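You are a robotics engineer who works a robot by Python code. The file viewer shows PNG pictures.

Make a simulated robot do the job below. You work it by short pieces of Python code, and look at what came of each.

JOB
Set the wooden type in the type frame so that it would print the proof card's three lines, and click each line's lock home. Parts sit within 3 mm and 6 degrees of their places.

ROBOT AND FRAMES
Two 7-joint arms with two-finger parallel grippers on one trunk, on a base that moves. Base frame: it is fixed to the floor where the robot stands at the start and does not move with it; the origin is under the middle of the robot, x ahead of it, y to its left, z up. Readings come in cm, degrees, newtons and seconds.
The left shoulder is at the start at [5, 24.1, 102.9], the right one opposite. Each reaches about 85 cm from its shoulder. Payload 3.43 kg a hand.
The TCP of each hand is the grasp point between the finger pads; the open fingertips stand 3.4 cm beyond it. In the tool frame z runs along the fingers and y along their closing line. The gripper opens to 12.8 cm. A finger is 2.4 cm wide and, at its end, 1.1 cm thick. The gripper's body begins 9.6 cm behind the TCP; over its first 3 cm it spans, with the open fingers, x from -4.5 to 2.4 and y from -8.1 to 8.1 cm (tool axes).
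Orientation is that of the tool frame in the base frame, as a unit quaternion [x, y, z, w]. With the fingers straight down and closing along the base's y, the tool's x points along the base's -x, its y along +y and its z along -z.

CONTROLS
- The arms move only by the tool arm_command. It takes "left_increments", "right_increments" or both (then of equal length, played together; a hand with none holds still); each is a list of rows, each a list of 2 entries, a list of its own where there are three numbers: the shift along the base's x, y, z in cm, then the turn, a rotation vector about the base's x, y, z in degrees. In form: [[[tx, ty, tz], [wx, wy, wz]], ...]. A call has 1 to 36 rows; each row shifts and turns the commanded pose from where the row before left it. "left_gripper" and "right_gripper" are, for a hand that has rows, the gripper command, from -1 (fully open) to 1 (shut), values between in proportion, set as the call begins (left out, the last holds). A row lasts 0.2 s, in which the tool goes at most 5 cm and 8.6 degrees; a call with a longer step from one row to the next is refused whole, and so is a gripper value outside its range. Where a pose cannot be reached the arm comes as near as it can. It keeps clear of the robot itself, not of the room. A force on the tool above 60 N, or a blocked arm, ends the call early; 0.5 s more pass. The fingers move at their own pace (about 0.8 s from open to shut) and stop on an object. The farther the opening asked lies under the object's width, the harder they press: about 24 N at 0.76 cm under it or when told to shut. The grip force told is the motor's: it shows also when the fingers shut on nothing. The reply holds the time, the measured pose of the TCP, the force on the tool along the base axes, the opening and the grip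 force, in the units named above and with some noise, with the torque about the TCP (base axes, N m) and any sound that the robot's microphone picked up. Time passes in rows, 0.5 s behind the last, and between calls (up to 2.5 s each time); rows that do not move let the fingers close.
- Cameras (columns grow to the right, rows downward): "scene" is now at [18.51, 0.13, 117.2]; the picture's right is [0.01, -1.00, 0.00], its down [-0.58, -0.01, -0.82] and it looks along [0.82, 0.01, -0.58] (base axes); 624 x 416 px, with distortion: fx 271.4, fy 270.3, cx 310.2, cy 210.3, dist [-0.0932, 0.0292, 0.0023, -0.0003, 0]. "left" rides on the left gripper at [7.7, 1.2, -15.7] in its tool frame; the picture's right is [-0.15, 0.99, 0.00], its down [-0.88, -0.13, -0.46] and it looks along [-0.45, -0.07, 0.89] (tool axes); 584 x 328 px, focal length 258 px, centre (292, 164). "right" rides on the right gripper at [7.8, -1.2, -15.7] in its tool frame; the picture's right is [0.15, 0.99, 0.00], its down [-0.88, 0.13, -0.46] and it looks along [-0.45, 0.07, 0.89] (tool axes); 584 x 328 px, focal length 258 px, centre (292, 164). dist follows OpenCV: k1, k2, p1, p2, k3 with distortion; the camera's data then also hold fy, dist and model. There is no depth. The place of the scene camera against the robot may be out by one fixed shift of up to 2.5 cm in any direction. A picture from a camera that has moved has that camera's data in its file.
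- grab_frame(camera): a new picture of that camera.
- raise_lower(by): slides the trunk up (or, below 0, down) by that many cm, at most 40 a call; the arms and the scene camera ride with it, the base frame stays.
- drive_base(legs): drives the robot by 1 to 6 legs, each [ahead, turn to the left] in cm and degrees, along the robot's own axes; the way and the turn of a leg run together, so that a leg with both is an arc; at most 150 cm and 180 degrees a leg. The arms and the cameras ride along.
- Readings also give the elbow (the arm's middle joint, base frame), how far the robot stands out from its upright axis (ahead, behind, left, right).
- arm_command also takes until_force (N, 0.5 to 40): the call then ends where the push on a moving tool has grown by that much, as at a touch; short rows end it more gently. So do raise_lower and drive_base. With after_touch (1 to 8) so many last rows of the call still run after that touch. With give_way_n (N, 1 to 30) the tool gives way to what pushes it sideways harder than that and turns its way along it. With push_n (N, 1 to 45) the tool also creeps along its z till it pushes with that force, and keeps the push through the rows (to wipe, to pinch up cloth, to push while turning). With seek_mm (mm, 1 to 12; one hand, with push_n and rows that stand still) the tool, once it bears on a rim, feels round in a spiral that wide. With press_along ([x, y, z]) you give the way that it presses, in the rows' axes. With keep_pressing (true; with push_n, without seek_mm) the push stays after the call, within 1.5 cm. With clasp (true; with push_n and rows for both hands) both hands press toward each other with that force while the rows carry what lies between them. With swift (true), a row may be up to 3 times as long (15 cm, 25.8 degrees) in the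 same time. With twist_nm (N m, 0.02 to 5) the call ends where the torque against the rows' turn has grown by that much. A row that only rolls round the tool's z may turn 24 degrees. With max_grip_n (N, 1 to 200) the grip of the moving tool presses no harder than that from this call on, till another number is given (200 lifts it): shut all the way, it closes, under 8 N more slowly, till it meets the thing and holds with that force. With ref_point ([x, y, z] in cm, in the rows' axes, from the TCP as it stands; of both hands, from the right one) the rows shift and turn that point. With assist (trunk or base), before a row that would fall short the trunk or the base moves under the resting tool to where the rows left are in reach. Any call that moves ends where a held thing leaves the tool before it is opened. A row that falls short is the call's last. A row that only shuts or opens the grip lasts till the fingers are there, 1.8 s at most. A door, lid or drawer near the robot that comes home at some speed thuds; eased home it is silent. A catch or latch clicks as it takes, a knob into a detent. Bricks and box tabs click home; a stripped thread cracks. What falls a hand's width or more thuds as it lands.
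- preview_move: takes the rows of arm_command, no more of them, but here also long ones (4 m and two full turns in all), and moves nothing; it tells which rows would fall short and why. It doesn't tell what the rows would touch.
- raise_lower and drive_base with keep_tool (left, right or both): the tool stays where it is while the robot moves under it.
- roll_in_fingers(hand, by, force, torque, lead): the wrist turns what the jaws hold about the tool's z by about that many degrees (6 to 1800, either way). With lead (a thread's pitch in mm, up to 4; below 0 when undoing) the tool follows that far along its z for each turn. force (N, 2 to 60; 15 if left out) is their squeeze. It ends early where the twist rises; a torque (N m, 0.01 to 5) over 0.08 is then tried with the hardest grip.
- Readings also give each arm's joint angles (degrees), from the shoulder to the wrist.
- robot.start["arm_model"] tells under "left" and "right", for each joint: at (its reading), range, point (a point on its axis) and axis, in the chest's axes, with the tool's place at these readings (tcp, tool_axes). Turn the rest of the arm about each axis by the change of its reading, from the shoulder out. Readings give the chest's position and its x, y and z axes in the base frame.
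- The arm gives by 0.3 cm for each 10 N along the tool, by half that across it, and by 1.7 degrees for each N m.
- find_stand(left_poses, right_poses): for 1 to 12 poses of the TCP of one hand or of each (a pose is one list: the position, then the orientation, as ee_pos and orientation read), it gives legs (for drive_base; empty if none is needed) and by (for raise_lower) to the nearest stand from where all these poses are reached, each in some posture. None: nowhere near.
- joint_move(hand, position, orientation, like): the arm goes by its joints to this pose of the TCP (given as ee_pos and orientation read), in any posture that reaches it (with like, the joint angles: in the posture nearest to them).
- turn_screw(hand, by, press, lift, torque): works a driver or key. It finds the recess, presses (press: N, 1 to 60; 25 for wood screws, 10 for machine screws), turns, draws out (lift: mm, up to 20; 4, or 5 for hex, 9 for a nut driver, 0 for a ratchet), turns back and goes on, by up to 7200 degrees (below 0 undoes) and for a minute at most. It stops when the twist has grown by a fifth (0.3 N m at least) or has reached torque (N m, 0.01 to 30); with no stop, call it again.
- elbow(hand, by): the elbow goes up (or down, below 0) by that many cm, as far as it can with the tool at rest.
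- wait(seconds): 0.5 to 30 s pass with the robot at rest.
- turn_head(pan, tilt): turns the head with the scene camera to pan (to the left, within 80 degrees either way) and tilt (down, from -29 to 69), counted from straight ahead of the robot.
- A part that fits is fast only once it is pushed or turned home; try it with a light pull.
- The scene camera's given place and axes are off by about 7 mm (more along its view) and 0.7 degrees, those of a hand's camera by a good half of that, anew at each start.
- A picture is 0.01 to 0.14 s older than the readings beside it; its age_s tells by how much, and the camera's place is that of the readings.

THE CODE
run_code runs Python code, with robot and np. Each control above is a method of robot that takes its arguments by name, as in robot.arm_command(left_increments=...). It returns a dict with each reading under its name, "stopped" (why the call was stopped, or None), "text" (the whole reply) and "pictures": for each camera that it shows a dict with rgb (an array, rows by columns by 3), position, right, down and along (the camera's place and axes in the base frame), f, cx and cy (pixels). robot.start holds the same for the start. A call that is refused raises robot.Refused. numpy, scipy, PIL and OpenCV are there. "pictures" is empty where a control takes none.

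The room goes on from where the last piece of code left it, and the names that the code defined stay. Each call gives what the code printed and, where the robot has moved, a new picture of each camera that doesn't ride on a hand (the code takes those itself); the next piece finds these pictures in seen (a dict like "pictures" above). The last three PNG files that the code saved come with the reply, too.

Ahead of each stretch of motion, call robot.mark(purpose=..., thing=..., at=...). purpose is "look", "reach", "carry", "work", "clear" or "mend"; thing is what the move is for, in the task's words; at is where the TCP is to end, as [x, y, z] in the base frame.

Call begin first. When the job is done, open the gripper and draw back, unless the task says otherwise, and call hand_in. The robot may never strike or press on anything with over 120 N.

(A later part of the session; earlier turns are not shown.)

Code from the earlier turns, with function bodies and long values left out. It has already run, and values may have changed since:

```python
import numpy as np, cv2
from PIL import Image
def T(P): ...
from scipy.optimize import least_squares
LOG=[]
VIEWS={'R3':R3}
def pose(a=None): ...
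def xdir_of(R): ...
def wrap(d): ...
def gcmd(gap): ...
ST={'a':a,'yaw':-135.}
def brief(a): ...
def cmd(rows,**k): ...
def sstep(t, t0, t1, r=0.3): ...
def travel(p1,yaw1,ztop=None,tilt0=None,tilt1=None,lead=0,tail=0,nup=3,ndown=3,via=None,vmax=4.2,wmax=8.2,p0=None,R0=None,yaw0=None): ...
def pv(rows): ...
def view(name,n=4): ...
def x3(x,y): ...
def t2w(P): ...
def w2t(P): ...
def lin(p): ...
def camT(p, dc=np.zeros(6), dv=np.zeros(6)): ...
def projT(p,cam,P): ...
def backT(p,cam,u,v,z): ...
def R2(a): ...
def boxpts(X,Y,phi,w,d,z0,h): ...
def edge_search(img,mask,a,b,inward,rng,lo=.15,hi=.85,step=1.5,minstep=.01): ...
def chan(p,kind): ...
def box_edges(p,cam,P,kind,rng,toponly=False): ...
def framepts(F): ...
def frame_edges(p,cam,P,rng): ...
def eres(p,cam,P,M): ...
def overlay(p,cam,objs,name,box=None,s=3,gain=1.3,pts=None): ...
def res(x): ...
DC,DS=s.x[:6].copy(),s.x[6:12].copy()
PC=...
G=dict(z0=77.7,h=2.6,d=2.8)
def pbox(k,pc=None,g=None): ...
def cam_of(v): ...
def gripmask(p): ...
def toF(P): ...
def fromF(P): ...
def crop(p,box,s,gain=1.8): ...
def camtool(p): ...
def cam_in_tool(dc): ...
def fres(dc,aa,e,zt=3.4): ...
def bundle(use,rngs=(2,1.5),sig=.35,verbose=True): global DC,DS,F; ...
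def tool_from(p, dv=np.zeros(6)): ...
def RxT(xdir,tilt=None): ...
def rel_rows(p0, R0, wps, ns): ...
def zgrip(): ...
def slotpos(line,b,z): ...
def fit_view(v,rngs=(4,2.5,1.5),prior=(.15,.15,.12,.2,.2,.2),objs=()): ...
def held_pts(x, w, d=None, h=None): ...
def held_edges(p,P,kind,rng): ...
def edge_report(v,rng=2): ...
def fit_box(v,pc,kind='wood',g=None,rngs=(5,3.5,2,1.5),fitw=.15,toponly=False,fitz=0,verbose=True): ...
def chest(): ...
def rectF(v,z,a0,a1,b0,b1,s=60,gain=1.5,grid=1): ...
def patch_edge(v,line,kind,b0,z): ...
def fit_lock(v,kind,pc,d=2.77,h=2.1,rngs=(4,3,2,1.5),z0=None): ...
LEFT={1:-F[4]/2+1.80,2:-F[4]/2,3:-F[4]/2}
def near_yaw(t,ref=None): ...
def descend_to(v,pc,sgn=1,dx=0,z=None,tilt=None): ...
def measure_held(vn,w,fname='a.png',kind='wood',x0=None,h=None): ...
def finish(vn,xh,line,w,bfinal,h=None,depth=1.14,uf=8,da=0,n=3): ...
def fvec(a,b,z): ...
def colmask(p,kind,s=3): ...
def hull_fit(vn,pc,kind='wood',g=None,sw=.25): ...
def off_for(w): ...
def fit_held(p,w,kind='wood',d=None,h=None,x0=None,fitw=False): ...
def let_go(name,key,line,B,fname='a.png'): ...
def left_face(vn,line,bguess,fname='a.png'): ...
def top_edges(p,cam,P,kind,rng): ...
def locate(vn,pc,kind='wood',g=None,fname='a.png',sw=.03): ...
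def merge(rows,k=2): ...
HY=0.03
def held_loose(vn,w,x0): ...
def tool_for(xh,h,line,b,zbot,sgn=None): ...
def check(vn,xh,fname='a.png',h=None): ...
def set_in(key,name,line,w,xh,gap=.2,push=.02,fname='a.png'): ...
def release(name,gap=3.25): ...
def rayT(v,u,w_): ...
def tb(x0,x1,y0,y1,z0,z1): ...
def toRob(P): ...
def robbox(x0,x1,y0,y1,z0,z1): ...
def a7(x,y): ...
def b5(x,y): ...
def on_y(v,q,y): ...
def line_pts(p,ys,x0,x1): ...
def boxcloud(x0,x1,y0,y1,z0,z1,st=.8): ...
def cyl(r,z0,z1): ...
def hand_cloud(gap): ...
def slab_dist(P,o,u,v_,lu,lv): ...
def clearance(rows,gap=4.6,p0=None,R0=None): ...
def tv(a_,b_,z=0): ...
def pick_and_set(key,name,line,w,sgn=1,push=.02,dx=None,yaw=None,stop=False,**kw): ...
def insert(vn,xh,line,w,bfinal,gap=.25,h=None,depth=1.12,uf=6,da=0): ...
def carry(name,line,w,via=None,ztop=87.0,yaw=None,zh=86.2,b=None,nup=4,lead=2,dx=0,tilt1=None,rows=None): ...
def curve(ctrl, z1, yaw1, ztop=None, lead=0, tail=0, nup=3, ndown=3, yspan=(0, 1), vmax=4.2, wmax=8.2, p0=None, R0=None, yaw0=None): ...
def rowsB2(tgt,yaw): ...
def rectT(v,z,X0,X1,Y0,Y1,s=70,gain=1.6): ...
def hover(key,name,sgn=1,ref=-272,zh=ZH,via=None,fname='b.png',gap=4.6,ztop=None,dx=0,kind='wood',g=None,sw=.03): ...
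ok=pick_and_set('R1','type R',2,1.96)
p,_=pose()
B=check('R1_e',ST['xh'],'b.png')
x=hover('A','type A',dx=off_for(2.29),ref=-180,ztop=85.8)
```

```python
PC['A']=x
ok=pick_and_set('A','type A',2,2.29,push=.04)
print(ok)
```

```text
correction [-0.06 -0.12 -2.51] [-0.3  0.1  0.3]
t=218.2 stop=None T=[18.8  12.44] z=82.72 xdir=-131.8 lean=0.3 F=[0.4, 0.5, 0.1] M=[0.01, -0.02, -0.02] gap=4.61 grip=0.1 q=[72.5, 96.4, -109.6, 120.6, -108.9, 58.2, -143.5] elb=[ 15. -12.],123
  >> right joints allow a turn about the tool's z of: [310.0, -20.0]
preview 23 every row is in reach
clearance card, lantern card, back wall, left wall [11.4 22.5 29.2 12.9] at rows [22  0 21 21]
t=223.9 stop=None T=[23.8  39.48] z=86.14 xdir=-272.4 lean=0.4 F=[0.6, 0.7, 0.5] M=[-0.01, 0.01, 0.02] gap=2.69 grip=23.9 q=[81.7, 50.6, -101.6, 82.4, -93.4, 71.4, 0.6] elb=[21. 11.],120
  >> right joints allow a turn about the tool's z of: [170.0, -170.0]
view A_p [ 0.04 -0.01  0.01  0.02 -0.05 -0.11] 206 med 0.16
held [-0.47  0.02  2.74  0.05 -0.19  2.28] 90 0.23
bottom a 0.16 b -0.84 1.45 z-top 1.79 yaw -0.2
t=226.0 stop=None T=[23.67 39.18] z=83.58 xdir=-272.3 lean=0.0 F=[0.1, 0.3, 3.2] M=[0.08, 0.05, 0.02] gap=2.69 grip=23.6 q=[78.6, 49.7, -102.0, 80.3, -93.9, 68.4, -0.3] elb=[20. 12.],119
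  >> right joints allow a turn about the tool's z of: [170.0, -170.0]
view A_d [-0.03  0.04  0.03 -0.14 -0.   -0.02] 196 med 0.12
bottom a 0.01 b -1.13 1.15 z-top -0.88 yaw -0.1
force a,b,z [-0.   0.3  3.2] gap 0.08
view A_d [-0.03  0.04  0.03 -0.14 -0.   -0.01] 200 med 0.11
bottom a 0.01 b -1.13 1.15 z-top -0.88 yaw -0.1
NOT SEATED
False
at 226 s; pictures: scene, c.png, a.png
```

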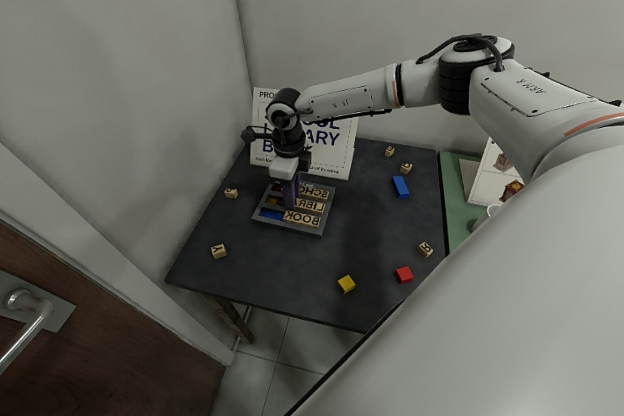

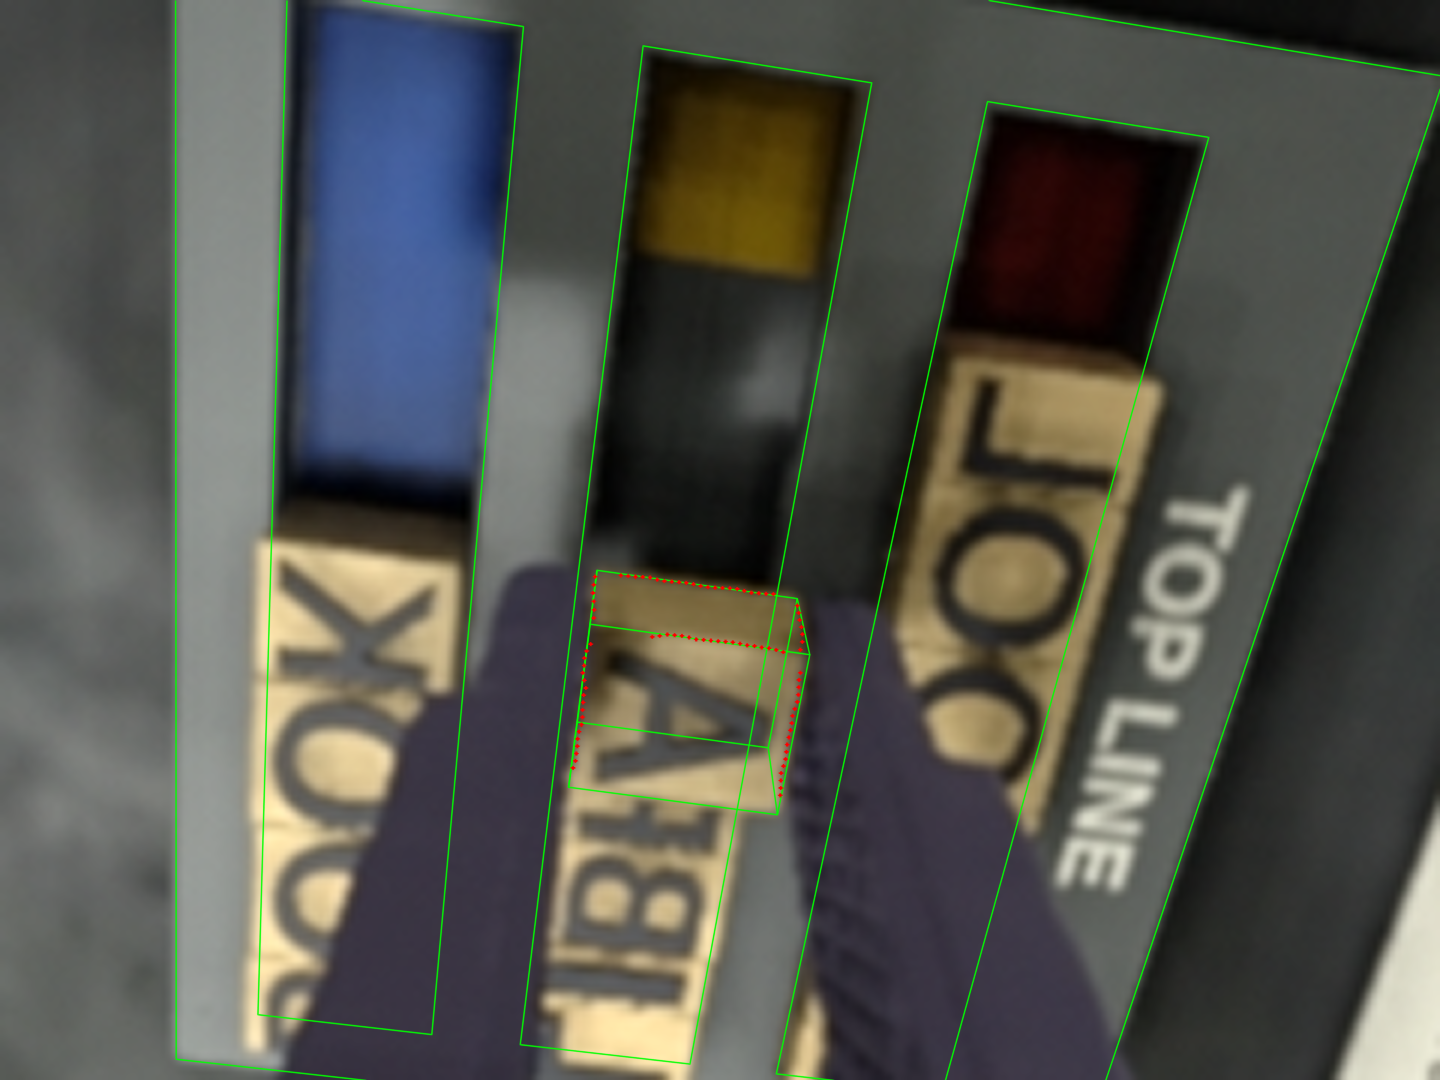

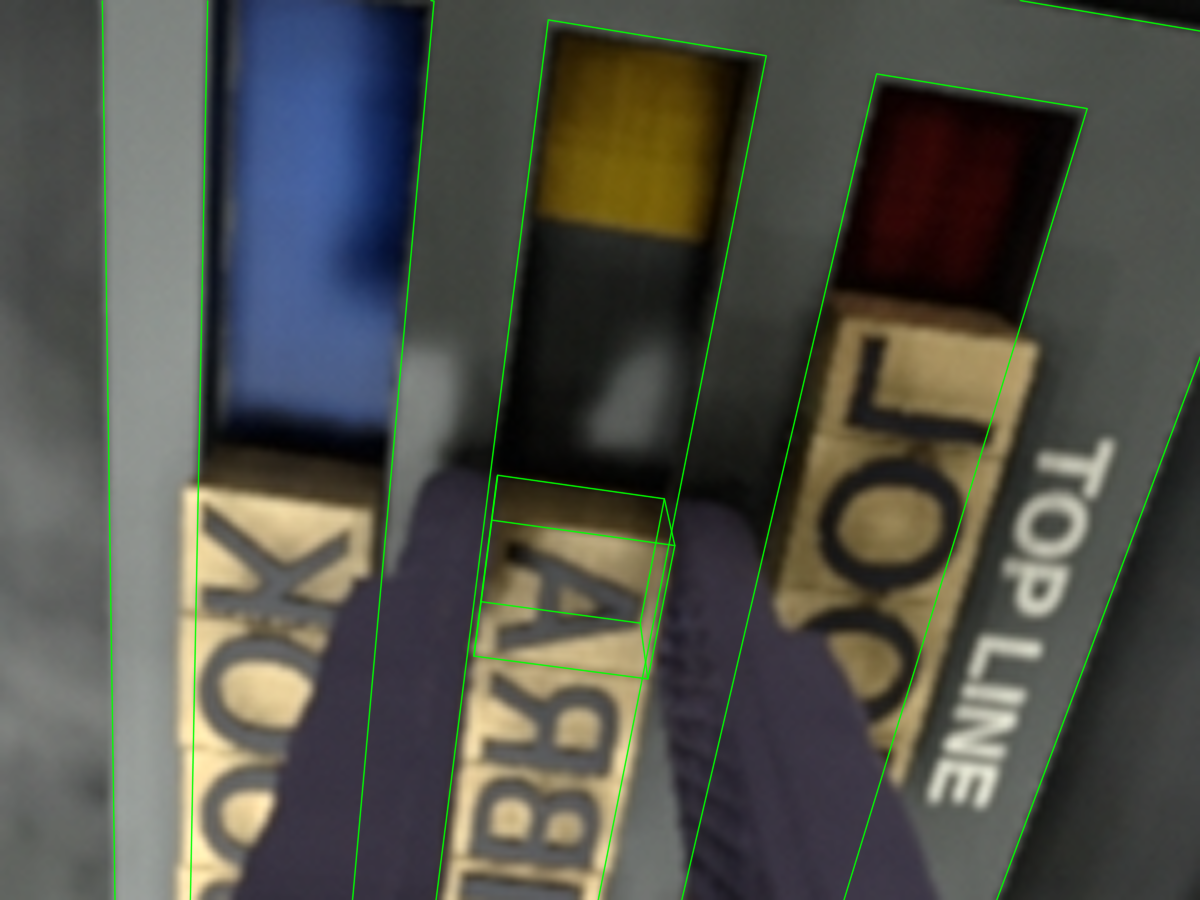

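```python
a=finish('A_d',ST['xh'],2,2.29,LEFT[2]+.0,depth=1.16,uf=8,n=2)
B=check('A_e',ST['xh'],'a.png')
```

```text
t=226.6 stop=None T=[23.67 39.16] z=83.57 xdir=-272.4 lean=0.3 F=[-0.7, -0.4, 7.9] M=[0.04, 0.06, 0.01] gap=2.69 grip=23.4 q=[78.5, 49.9, -101.9, 80.5, -94.0, 68.1, -0.3] elb=[21. 11.],118
  >> right joints allow a turn about the tool's z of: [170.0, -170.0]
view A_e [ 0.04  0.01 -0.01 -0.17  0.    0.04] 196 med 0.13
bottom a 0.01 b -1.13 1.15 z-top -0.89 yaw -0.1
at 227 s; pictures: scene, a.png
```

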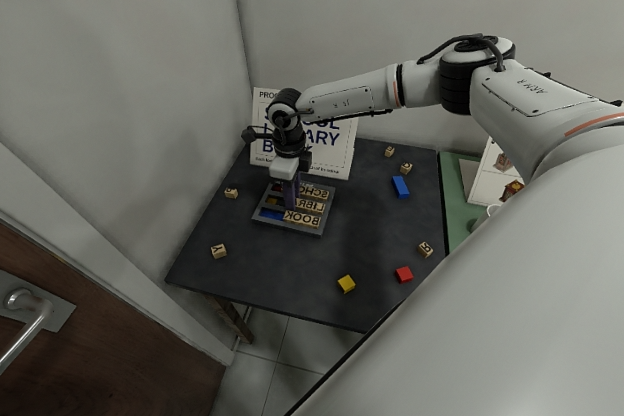

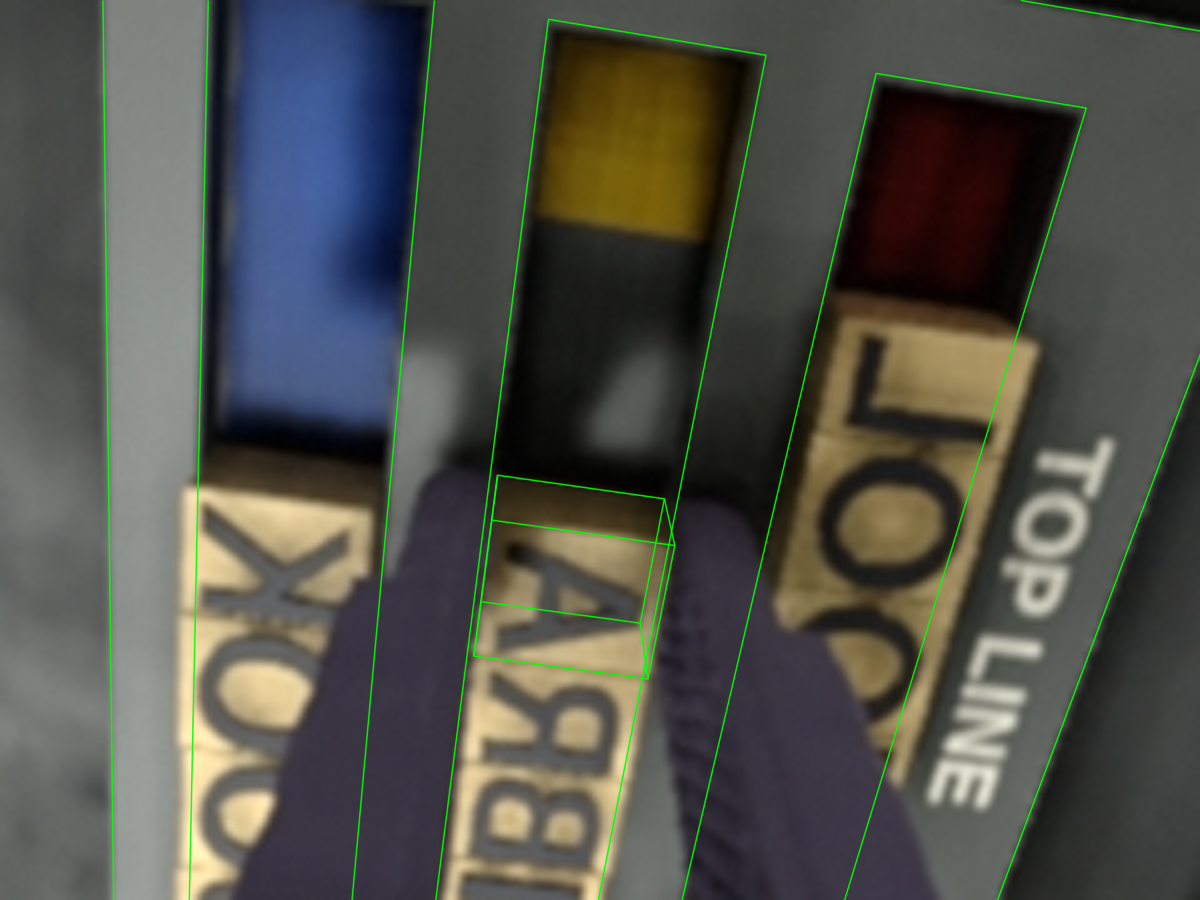

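```python
def fit_held2(p,w,kind='wood',d=None,h=None,x0=None,sz=.3):
    x0=np.r_[np.array(x0,float),w]; x=x0.copy(); cam=cam_in_tool(DC)
    for rng in(3,2,1.5):
        m=held_edges(p,held_pts(x[:5],x[5],d,h),kind,rng); m=m[m[:,0]!=2]
        def res(x):
            r=eres(p,cam,held_pts(x[:5],x[5],d,h),m)/.3
            return np.r_[r*np.sqrt(np.log1p(r*r+1e-9)/(r*r+1e-9))*.5,(x-x0)/[.3,.03,sz,.2,.4,.005]]
        x=least_squares(res,x).x
    return x,np.median(np.abs(eres(p,cam,held_pts(x[:5],x[5],d,h),m)))
for k,w in [('R1',1.95),('K',2.09),('O4',2.39),('A',2.28)]:
    x,r=fit_held2(VIEWS[k+'_p'],w,x0=[-off_for(w),HY,2.71,.1,0]); print(k,x.round(2),r.round(2))
for a in LOG[-26:]:
    print(a['time_s'],np.round(T(a['right_ee_pos']),2),a['right_ee_pos'][2],a['right_force'],a['right_finger_gap'])
Image.fromarray(np.vstack([rectF(v,80.48,-3,3,-9,4,80,1.3) for v in('R1_e','A_e')])).save('a.png')
```

```text
R1 [-0.55  0.04  2.88  0.07  0.16  1.95] 0.14
K [-0.59  0.05  2.97  0.05  0.11  2.09] 0.11
O4 [-0.47  0.03  2.95  0.06 -0.01  2.39] 0.08
A [-0.6   0.04  3.09  0.05 -0.05  2.28] 0.16
163.1 [46.41 21.09] 82.48 [0.3, 0.3, -0.7] 7.32
164.8 [46.43 21.05] 82.5 [0.7, -0.7, 0.0] 2.74
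168.0 [18.77 35.38] 86.37 [0.0, -0.2, -1.0] 2.72
170.2 [18.9  34.73] 83.41 [-0.7, 0.9, 0.6] 2.72
171.9 [19.14 34.68] 85.8 [0.2, -0.4, 0.1] 3.2
176.8 [30.9  54.69] 85.22 [-0.3, 0.1, 0.4] 4.59
177.7 [30.92 54.54] 82.51 [-0.2, -0.2, -0.3] 4.59
184.0 [19.05 37.38] 86.38 [0.1, -0.5, -0.4] 2.71
186.1 [18.94 36.96] 83.32 [1.5, 0.1, -0.4] 2.71
187.8 [19.   37.01] 86.03 [-0.5, -0.2, 0.2] 3.33
189.6 [31.88 24.34] 85.23 [0.3, 0.3, -0.9] 4.58
190.6 [32.11 24.39] 82.5 [0.5, -0.2, -0.3] 4.58
193.7 [19.3  39.81] 86.29 [0.7, -0.4, -0.2] 2.71
195.8 [19.21 39.46] 83.4 [2.4, -0.3, 2.0] 2.71
197.5 [19.09 39.08] 85.85 [0.6, 0.1, -1.1] 3.3
202.8 [16.35 25.59] 85.44 [0.8, -0.1, 0.0] 4.61
203.9 [16.29 25.3 ] 82.58 [0.0, 0.1, -0.6] 4.61
208.4 [23.5  37.73] 86.24 [0.1, -0.1, -0.2] 2.68
210.5 [23.59 37.21] 83.23 [-0.1, 0.3, 3.0] 2.68
211.3 [23.73 36.93] 83.27 [-0.9, 1.4, 2.0] 2.68
212.7 [23.51 36.86] 85.94 [0.3, -0.4, 0.2] 3.29
217.1 [18.94 12.65] 85.19 [0.5, -0.6, 0.2] 4.61
218.2 [18.8  12.44] 82.72 [0.4, 0.5, 0.1] 4.61
223.9 [23.8  39.48] 86.14 [0.6, 0.7, 0.5] 2.69
226.0 [23.67 39.18] 83.58 [0.1, 0.3, 3.2] 2.69
226.6 [23.67 39.16] 83.57 [-0.7, -0.4, 7.9] 2.69
at 227 s; pictures: a.png
```

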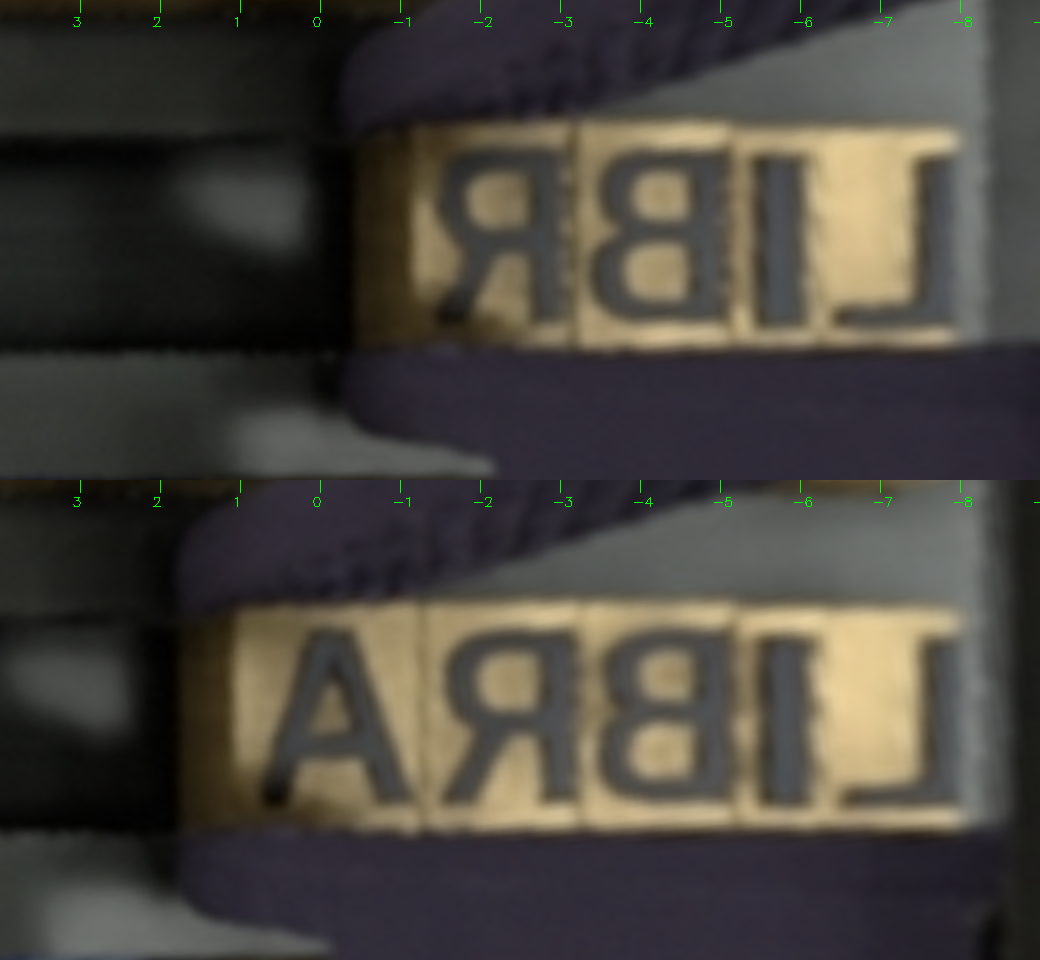

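```python
let_go('type A','A',2,B)
PC['R2']=np.array([18.1,5.38,-131.4,1.95])
x=hover('R2','second type R',dx=off_for(1.95),ref=-400,ztop=85.8)
```

```text
t=229.4 stop=None T=[23.81 39.08] z=85.60 xdir=-272.4 lean=0.3 F=[0.0, 0.3, 0.1] M=[0.05, -0.01, -0.01] gap=3.31 grip=0.1 q=[80.6, 51.3, -101.1, 82.8, -93.6, 70.7, 0.3] elb=[21. 11.],119
  >> right joints allow a turn about the tool's z of: [170.0, -170.0]
view A_r [-0.01  0.02 -0.02 -0.03  0.02  0.1 ] 206 med 0.11
left face [1.05 1.06 1.05 1.06] expected 1.15
LEFT 2 1.05 from the end 8.91
preview 19 every row is in reach
clearance card, lantern card, back wall, left wall [10.2 17.7 28.9 13.7] at rows [ 0 19 10  0]
t=233.6 stop=None T=[18.32  4.96] z=85.40 xdir=-401.4 lean=0.2 F=[0.0, -0.2, -0.2] M=[-0.02, -0.02, -0.02] gap=4.61 grip=0.0 q=[73.2, 113.7, -109.1, 125.6, -105.8, 58.0, 112.0] elb=[  8. -18.],125
  >> right joints allow a turn about the tool's z of: [60.0, -280.0]
hull [  17.87    5.52 -133.41    1.91    0.44] rms 0.4
fit [  17.85    5.56 -133.68    1.98] 85 edges 6 med 0.29 moved [-0.25  0.18 -2.28]
at 234 s; pictures: scene, a.png, b.png
```

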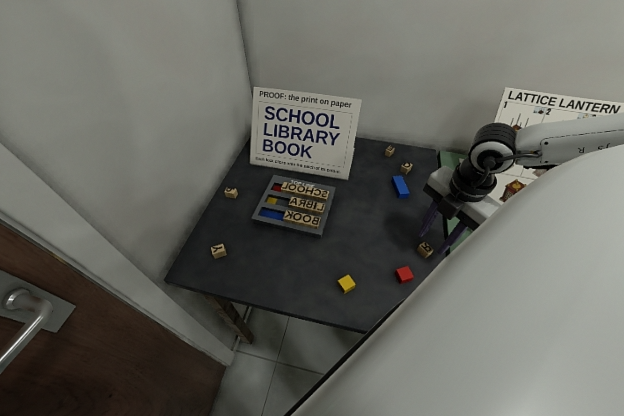

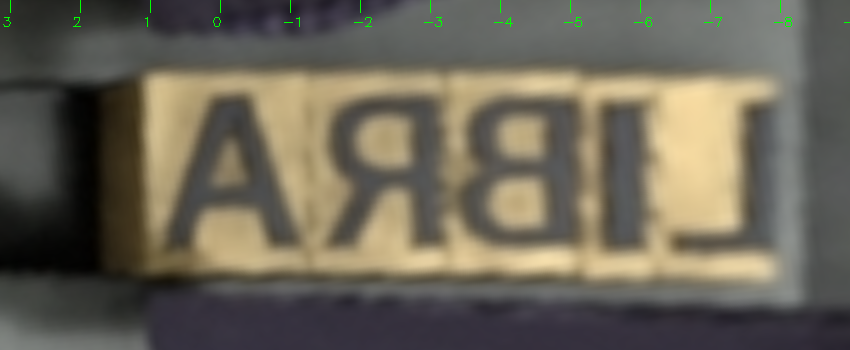

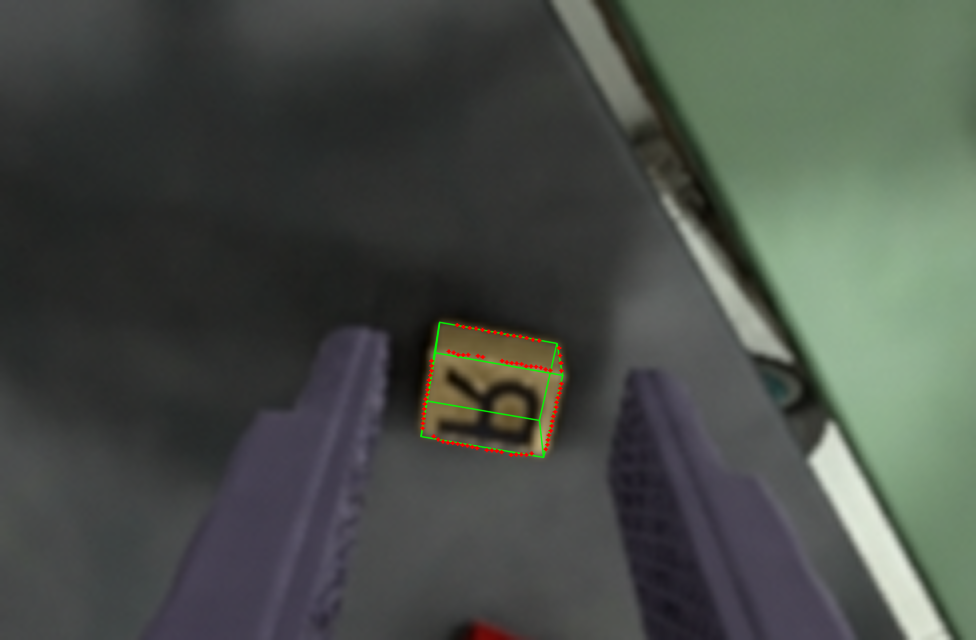

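```python
PC['R2']=x
ok=pick_and_set('R2','second type R',2,1.95,push=.04)
print(ok)
```

```text
correction [-0.29  0.28 -2.86] [-0.2 -0.1 -2.2]
t=234.4 stop=None T=[18.07  5.19] z=82.68 xdir=-403.2 lean=0.2 F=[0.0, 0.0, 0.5] M=[0.0, -0.02, 0.0] gap=4.61 grip=0.1 q=[71.8, 109.3, -113.4, 123.4, -109.8, 53.4, 117.9] elb=[ 10. -17.],125
  >> right joints allow a turn about the tool's z of: [60.0, -290.0]
preview 22 every row is in reach
clearance card, lantern card, back wall, left wall [11.3 18.3 29.1 10.7] at rows [21  0 10 20]
t=240.0 stop=None T=[23.67 41.89] z=86.11 xdir=-272.4 lean=0.2 F=[0.3, 0.0, 0.3] M=[0.0, 0.01, -0.01] gap=2.73 grip=23.0 q=[80.7, 46.2, -99.5, 76.9, -92.8, 72.7, -0.5] elb=[20. 13.],119
  >> right joints allow a turn about the tool's z of: [170.0, -170.0]
view R2_p [-0.   -0.14 -0.07 -0.   -0.12  0.16] 140 med 0.14
held [-0.43  0.02  2.74  0.11  0.05  1.94] 83 0.22
bottom a 0.04 b 1.89 3.85 z-top 1.8 yaw -0.4
t=242.2 stop=None T=[23.68 41.08] z=83.46 xdir=-272.2 lean=0.2 F=[-0.2, 1.5, 3.7] M=[0.04, 0.01, -0.03] gap=2.69 grip=24.0 q=[77.7, 46.4, -100.1, 76.3, -93.9, 69.5, -1.2] elb=[20. 13.],117
  >> right joints allow a turn about the tool's z of: [170.0, -170.0]
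view R2_d [ 0.07  0.03 -0.   -0.15 -0.04 -0.05] 179 med 0.18
bottom a -0.04 b 0.97 2.91 z-top -1.0 yaw -0.0
force a,b,z [-0.7  1.3  3.7] gap -0.08
t=244.2 stop=None T=[23.8  41.02] z=85.82 xdir=-272.2 lean=0.2 F=[-0.5, -0.7, 0.2] M=[-0.01, 0.03, 0.01] gap=3.2 grip=0.0 q=[80.0, 48.0, -99.2, 78.7, -93.3, 72.3, -0.7] elb=[21. 12.],119
  >> right joints allow a turn about the tool's z of: [170.0, -170.0]
view R2_r [ 0.07  0.04  0.04 -0.08 -0.04  0.08] 171 med 0.15
left face [2.99 3.   2.96 2.95] expected 2.91
LEFT 2 2.98 from the end 10.83
True
at 244 s; pictures: scene, c.png, a.png
```

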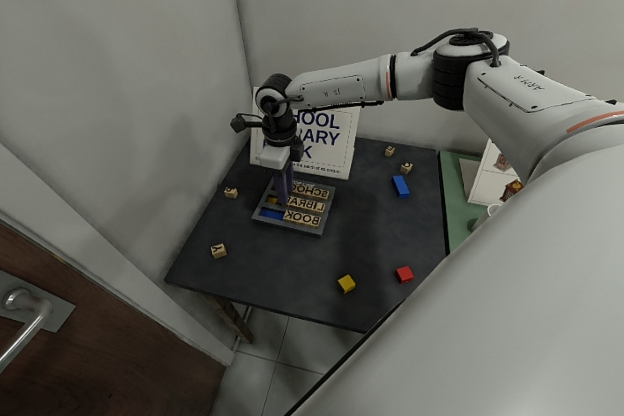

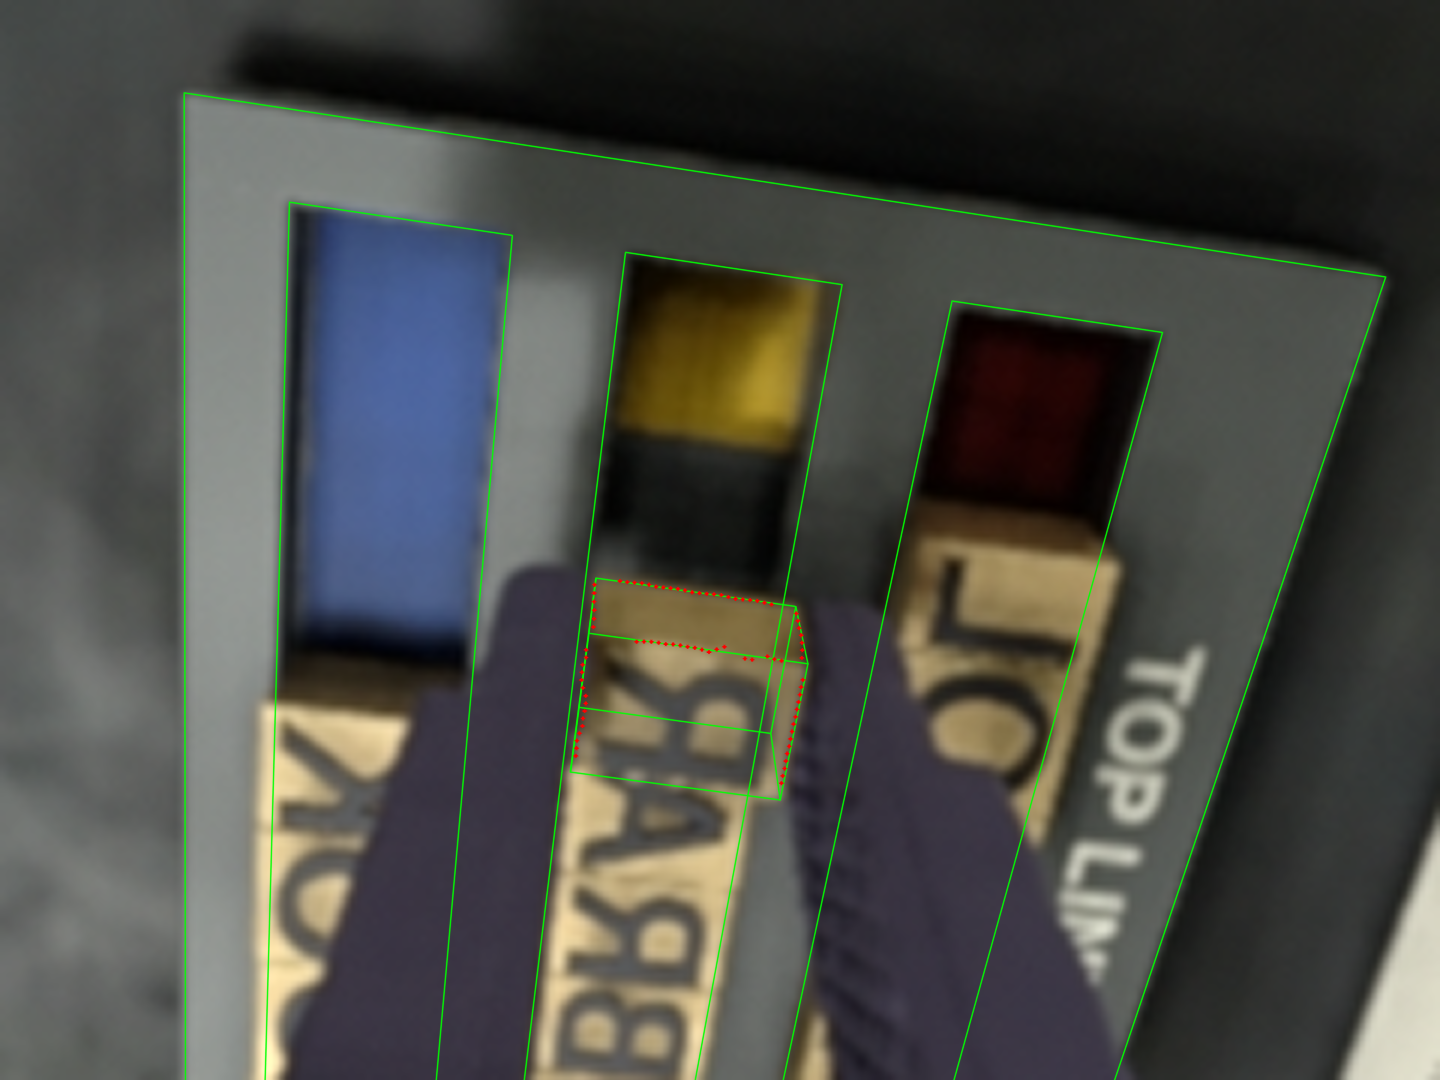

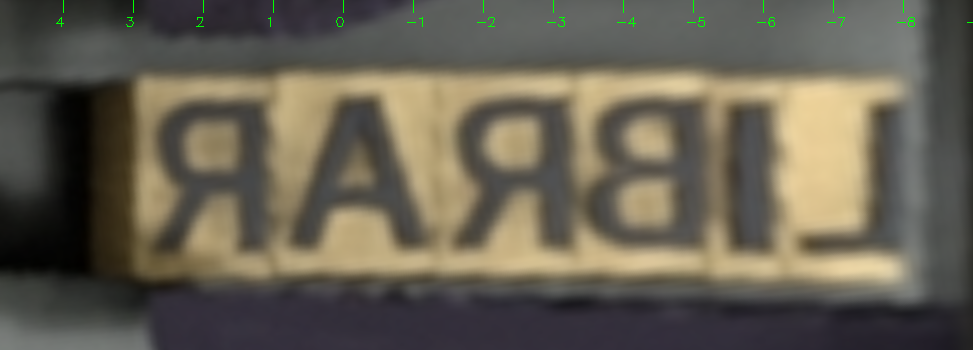

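```python
x=hover('Y','type Y',dx=off_for(2.1),ref=-180,ztop=85.9)
```

```text
preview 19 every row is in reach
clearance card, lantern card, back wall, left wall [10.4 45.9 29.2  3.7] at rows [ 0  0  0 18]
code17:16: RuntimeWarning: invalid value encountered in arccos
  print(f"t={a['time_s']} stop={a['stopped']} T={T(p).round(2)} z={p[2]:.2f} xdir={ST['yaw']:.1f} lean={np.degrees(np.arccos(-R[2,2])):.1f} F={a['right_force']} M={a['right_torque']} gap={a['right_finger_gap']} grip={a['right_grasp_force']} q={a['right_joint angles']} elb={T(a['right_elbow']).round(0)},{a['right_elbow'][2]:.0f}")
t=248.4 stop=None T=[ 6.05 52.33] z=85.47 xdir=-144.7 lean=nan F=[0.7, 0.7, -0.2] M=[0.0, 0.01, -0.02] gap=4.61 grip=0.0 q=[81.0, 23.0, -101.5, 78.1, -95.2, 73.6, -103.3] elb=[15. 25.],118
  >> right joints allow a turn about the tool's z of: [280.0, -70.0]
hull [  6.51  52.44 125.11   1.94   0.73] rms 0.43
fit [  6.49  52.39 125.91   1.98] 96 edges 7 med 0.15 moved [ 0.04 -0.12  0.64]
at 248 s; pictures: scene, b.png
```

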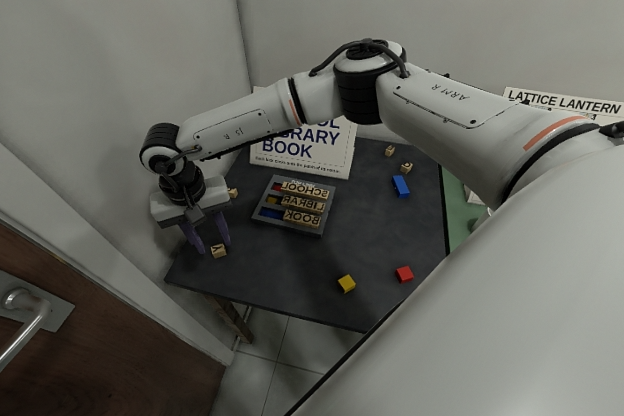

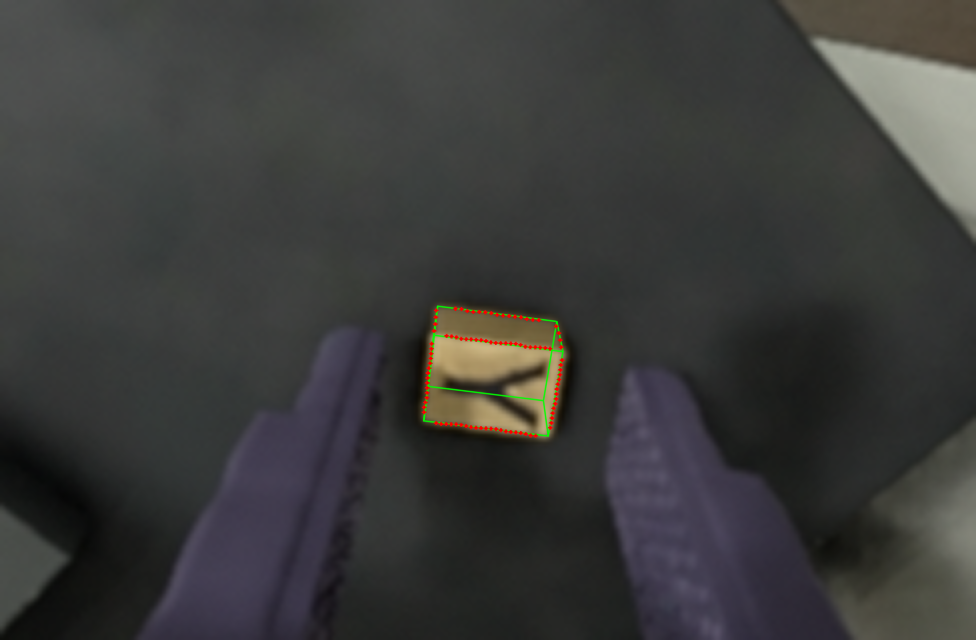

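```python
x=locate('Y_h',x,fname=None,sw=.15); PC['Y']=x
ok=pick_and_set('Y','type Y',2,float(x[3]),push=.02)
print(ok)
```

```text
hull [  6.51  52.44 125.04   1.9    0.89] rms 0.4
fit [  6.49  52.4  125.95   1.99] 96 edges 7 med 0.15 moved [0.   0.   0.04]
correction [ 0.01 -0.08 -2.89] [-0.  -0.   0.9]
t=249.5 stop=None T=[ 6.11 52.2 ] z=82.45 xdir=-144.0 lean=0.1 F=[0.6, -0.8, 0.0] M=[-0.02, -0.04, 0.03] gap=4.61 grip=0.0 q=[78.1, 21.8, -102.6, 75.4, -96.8, 70.8, -104.8] elb=[15. 25.],116
  >> right joints allow a turn about the tool's z of: [280.0, -60.0]
preview 22 every row is in reach
clearance card, lantern card, back wall, left wall [11.2 48.4 29.   3.7] at rows [21 21 20  0]
t=254.8 stop=None T=[23.87 43.57] z=86.16 xdir=-272.5 lean=0.2 F=[-0.3, -0.9, 0.3] M=[-0.01, 0.01, 0.0] gap=2.7 grip=24.3 q=[79.9, 43.2, -97.7, 72.7, -92.7, 73.8, -1.9] elb=[20. 15.],118
  >> right joints allow a turn about the tool's z of: [170.0, -170.0]
view Y_p [-0.   -0.02 -0.15  0.01 -0.04  0.08] 135 med 0.13
held [-0.61  0.03  2.73  0.07  0.28  1.98] 86 0.22
bottom a 0.03 b 3.36 5.36 z-top 1.88 yaw -0.3
t=257.0 stop=None T=[23.78 43.3 ] z=83.41 xdir=-272.0 lean=0.3 F=[3.0, -0.1, 1.7] M=[0.04, -0.06, -0.02] gap=2.7 grip=23.5 q=[76.9, 42.2, -98.4, 71.0, -94.0, 70.8, -2.4] elb=[19. 15.],117
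  >> right joints allow a turn about the tool's z of: [170.0, -170.0]
view Y_d [-0.01 -0.13 -0.12  0.01 -0.07  0.14] 146 med 0.13
bottom a -0.03 b 2.99 4.97 z-top -1.04 yaw 0.1
force a,b,z [2.8 1.  1.7] gap 0.01
t=258.7 stop=None T=[23.82 43.25] z=85.85 xdir=-272.1 lean=0.5 F=[0.2, 0.7, 0.3] M=[0.04, 0.02, 0.02] gap=3.3 grip=0.1 q=[80.7, 43.4, -99.9, 73.2, -91.6, 72.7, -2.0] elb=[20. 15.],118
  >> right joints allow a turn about the tool's z of: [170.0, -170.0]
view Y_r [ 0.01 -0.09  0.01  0.06 -0.03  0.1 ] 143 med 0.13
left face [4.97 4.97 5.01 5.01] expected 4.97
LEFT 2 4.99 from the end 12.84
True
at 259 s; pictures: scene, c.png, a.png
```

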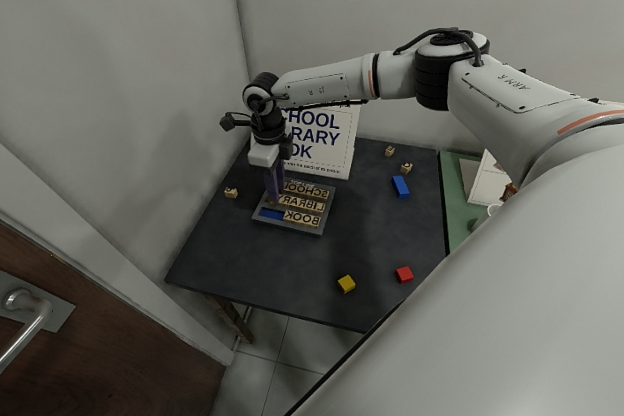

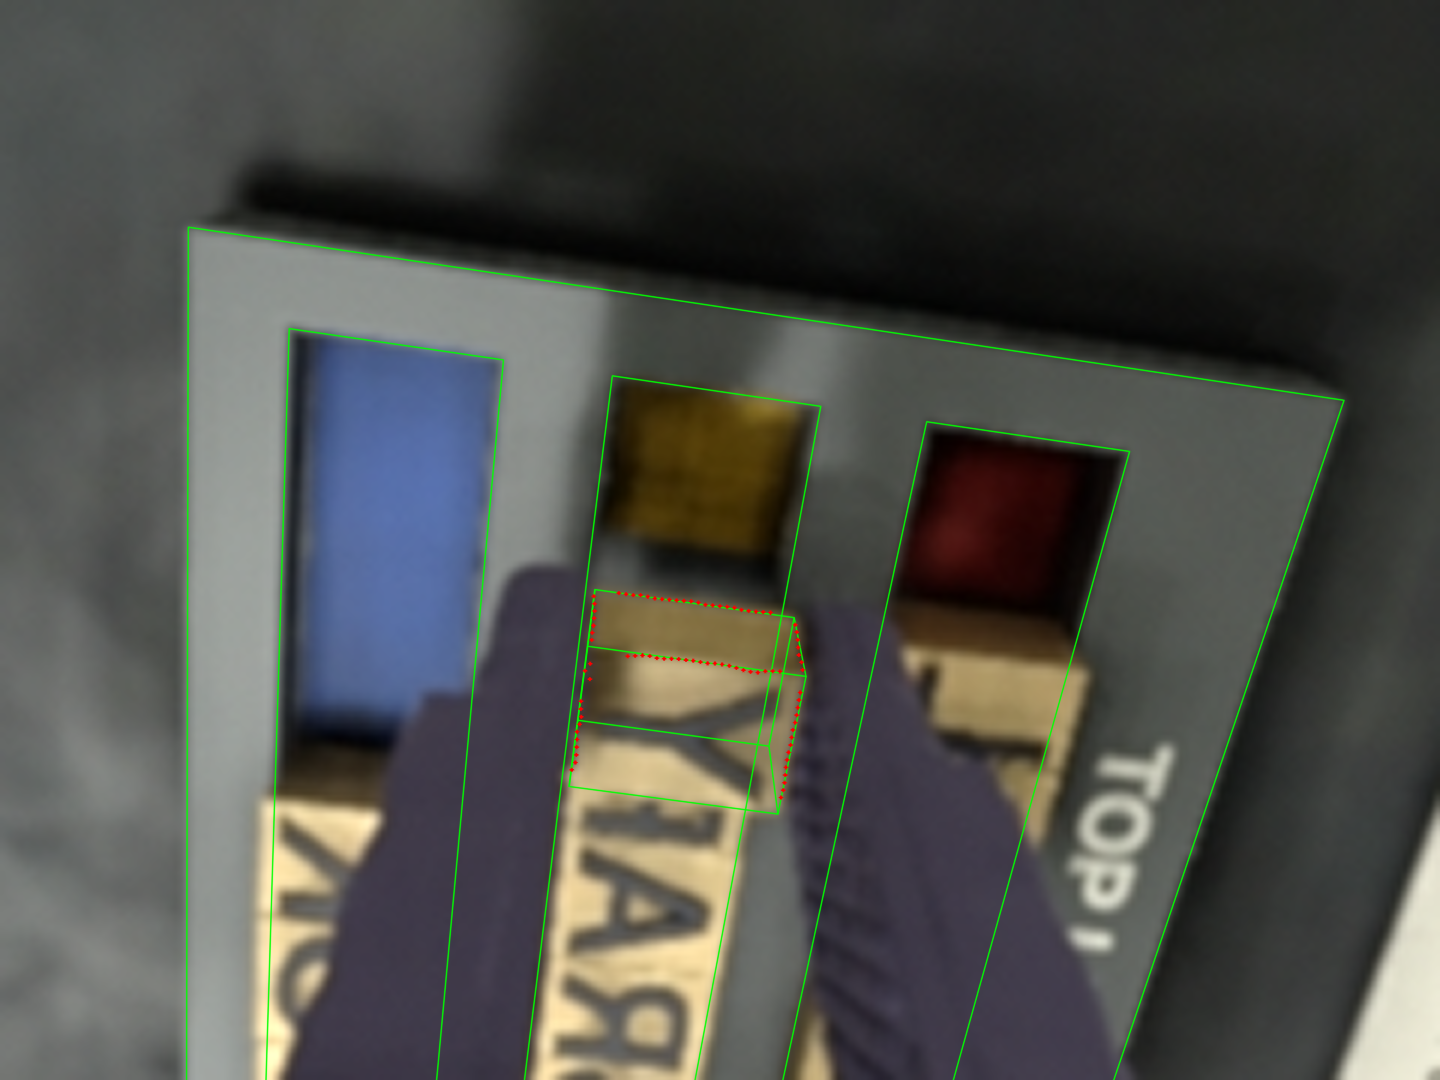

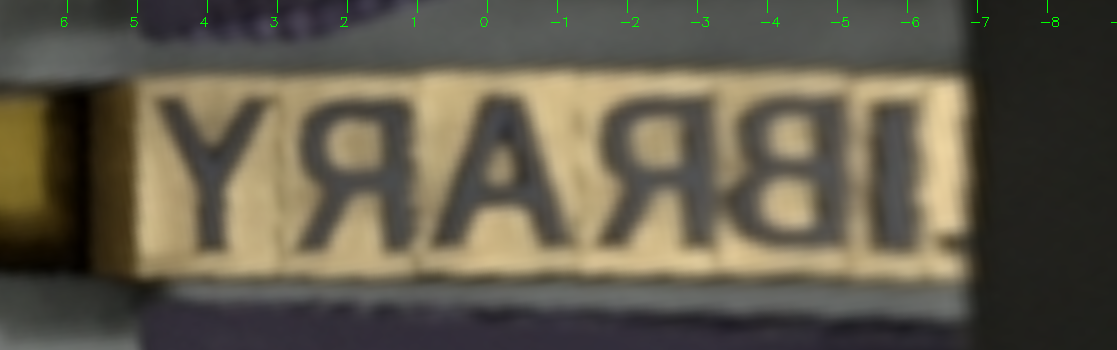

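```python
LK={'red':np.array([10.15,10.2,29,2.8]),'yellow':np.array([5.45,22.2,45,2.55]),'blue':np.array([37.3,12.05,110,6.65])}
tiles={k:[] for k in LK}
for vn,v in VIEWS.items():
    if vn.startswith('S') or 'rgb' not in v or np.asarray(v['rgb']).shape[1]!=584: continue
    try: cam=cam_of(vn)
    except Exception as e: continue
    for k,pc in LK.items():
        P=boxpts(*pc,2.77,G['z0'],2.1)
        dep=((P-cam[0])@cam[1][:,2])
        if dep.min()<3: continue
        uv=projT(v,cam,P)
        if uv.min()<0 or uv[:,0].max()>584 or uv[:,1].max()>328: continue
        c=uv.mean(0); s=np.ptp(uv,axis=0).max()
        if s<24: continue
        mk=colmask(v,k); cc=(c*3+1).astype(int)
        if not mk[cc[1],cc[0]]: continue
        r=int(s*.8); M=np.array([[300/(2*r),0,150-c[0]*300/(2*r)],[0,300/(2*r),150-c[1]*300/(2*r)]])
        im=cv2.warpAffine(np.asarray(v['rgb']),M,(300,300),flags=cv2.INTER_CUBIC); im=np.clip(im*1.3,0,255).astype(np.uint8)
        d=cam[0]-P.mean(0); cv2.putText(im,f'{vn} az{np.degrees(np.arctan2(d[1],d[0])):.0f} el{np.degrees(np.arctan2(d[2],np.hypot(*d[:2]))):.0f}',(3,15),0,.5,(255,255,255),1)
        tiles[k].append((s,vn,im))
for k,f in zip(LK,'abc'):
    t=sorted(tiles[k],key=lambda z:-z[0])[:12]; print(k,[(x[1],round(x[0])) for x in t])
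    ims=[x[2] for x in t]+[np.zeros((300,300,3),np.uint8)]*((-len(t))%4)
    if ims: Image.fromarray(np.vstack([np.hstack(ims[i:i+4]) for i in range(0,len(ims),4)])).save(f+'.png')
```

```text
red [('A_h', 60), ('R1_h', 49), ('L2_h', 49), ('C_h', 42), ('R2_h', 41)]
yellow [('p2', 60), ('A_h', 58), ('C_f', 57), ('p1', 57), ('C_e', 57), ('C_d', 55), ('L1_d', 55), ('L1_h', 53), ('r1', 53), ('h1', 53), ('C_r', 51), ('C_p', 51)]
blue [('B1_h', 109), ('O3_g', 92), ('O3_h', 82), ('I_h', 70), ('A_h', 65), ('H_h', 62), ('R3', 42)]
at 259 s; pictures: a.png, b.png, c.png
```

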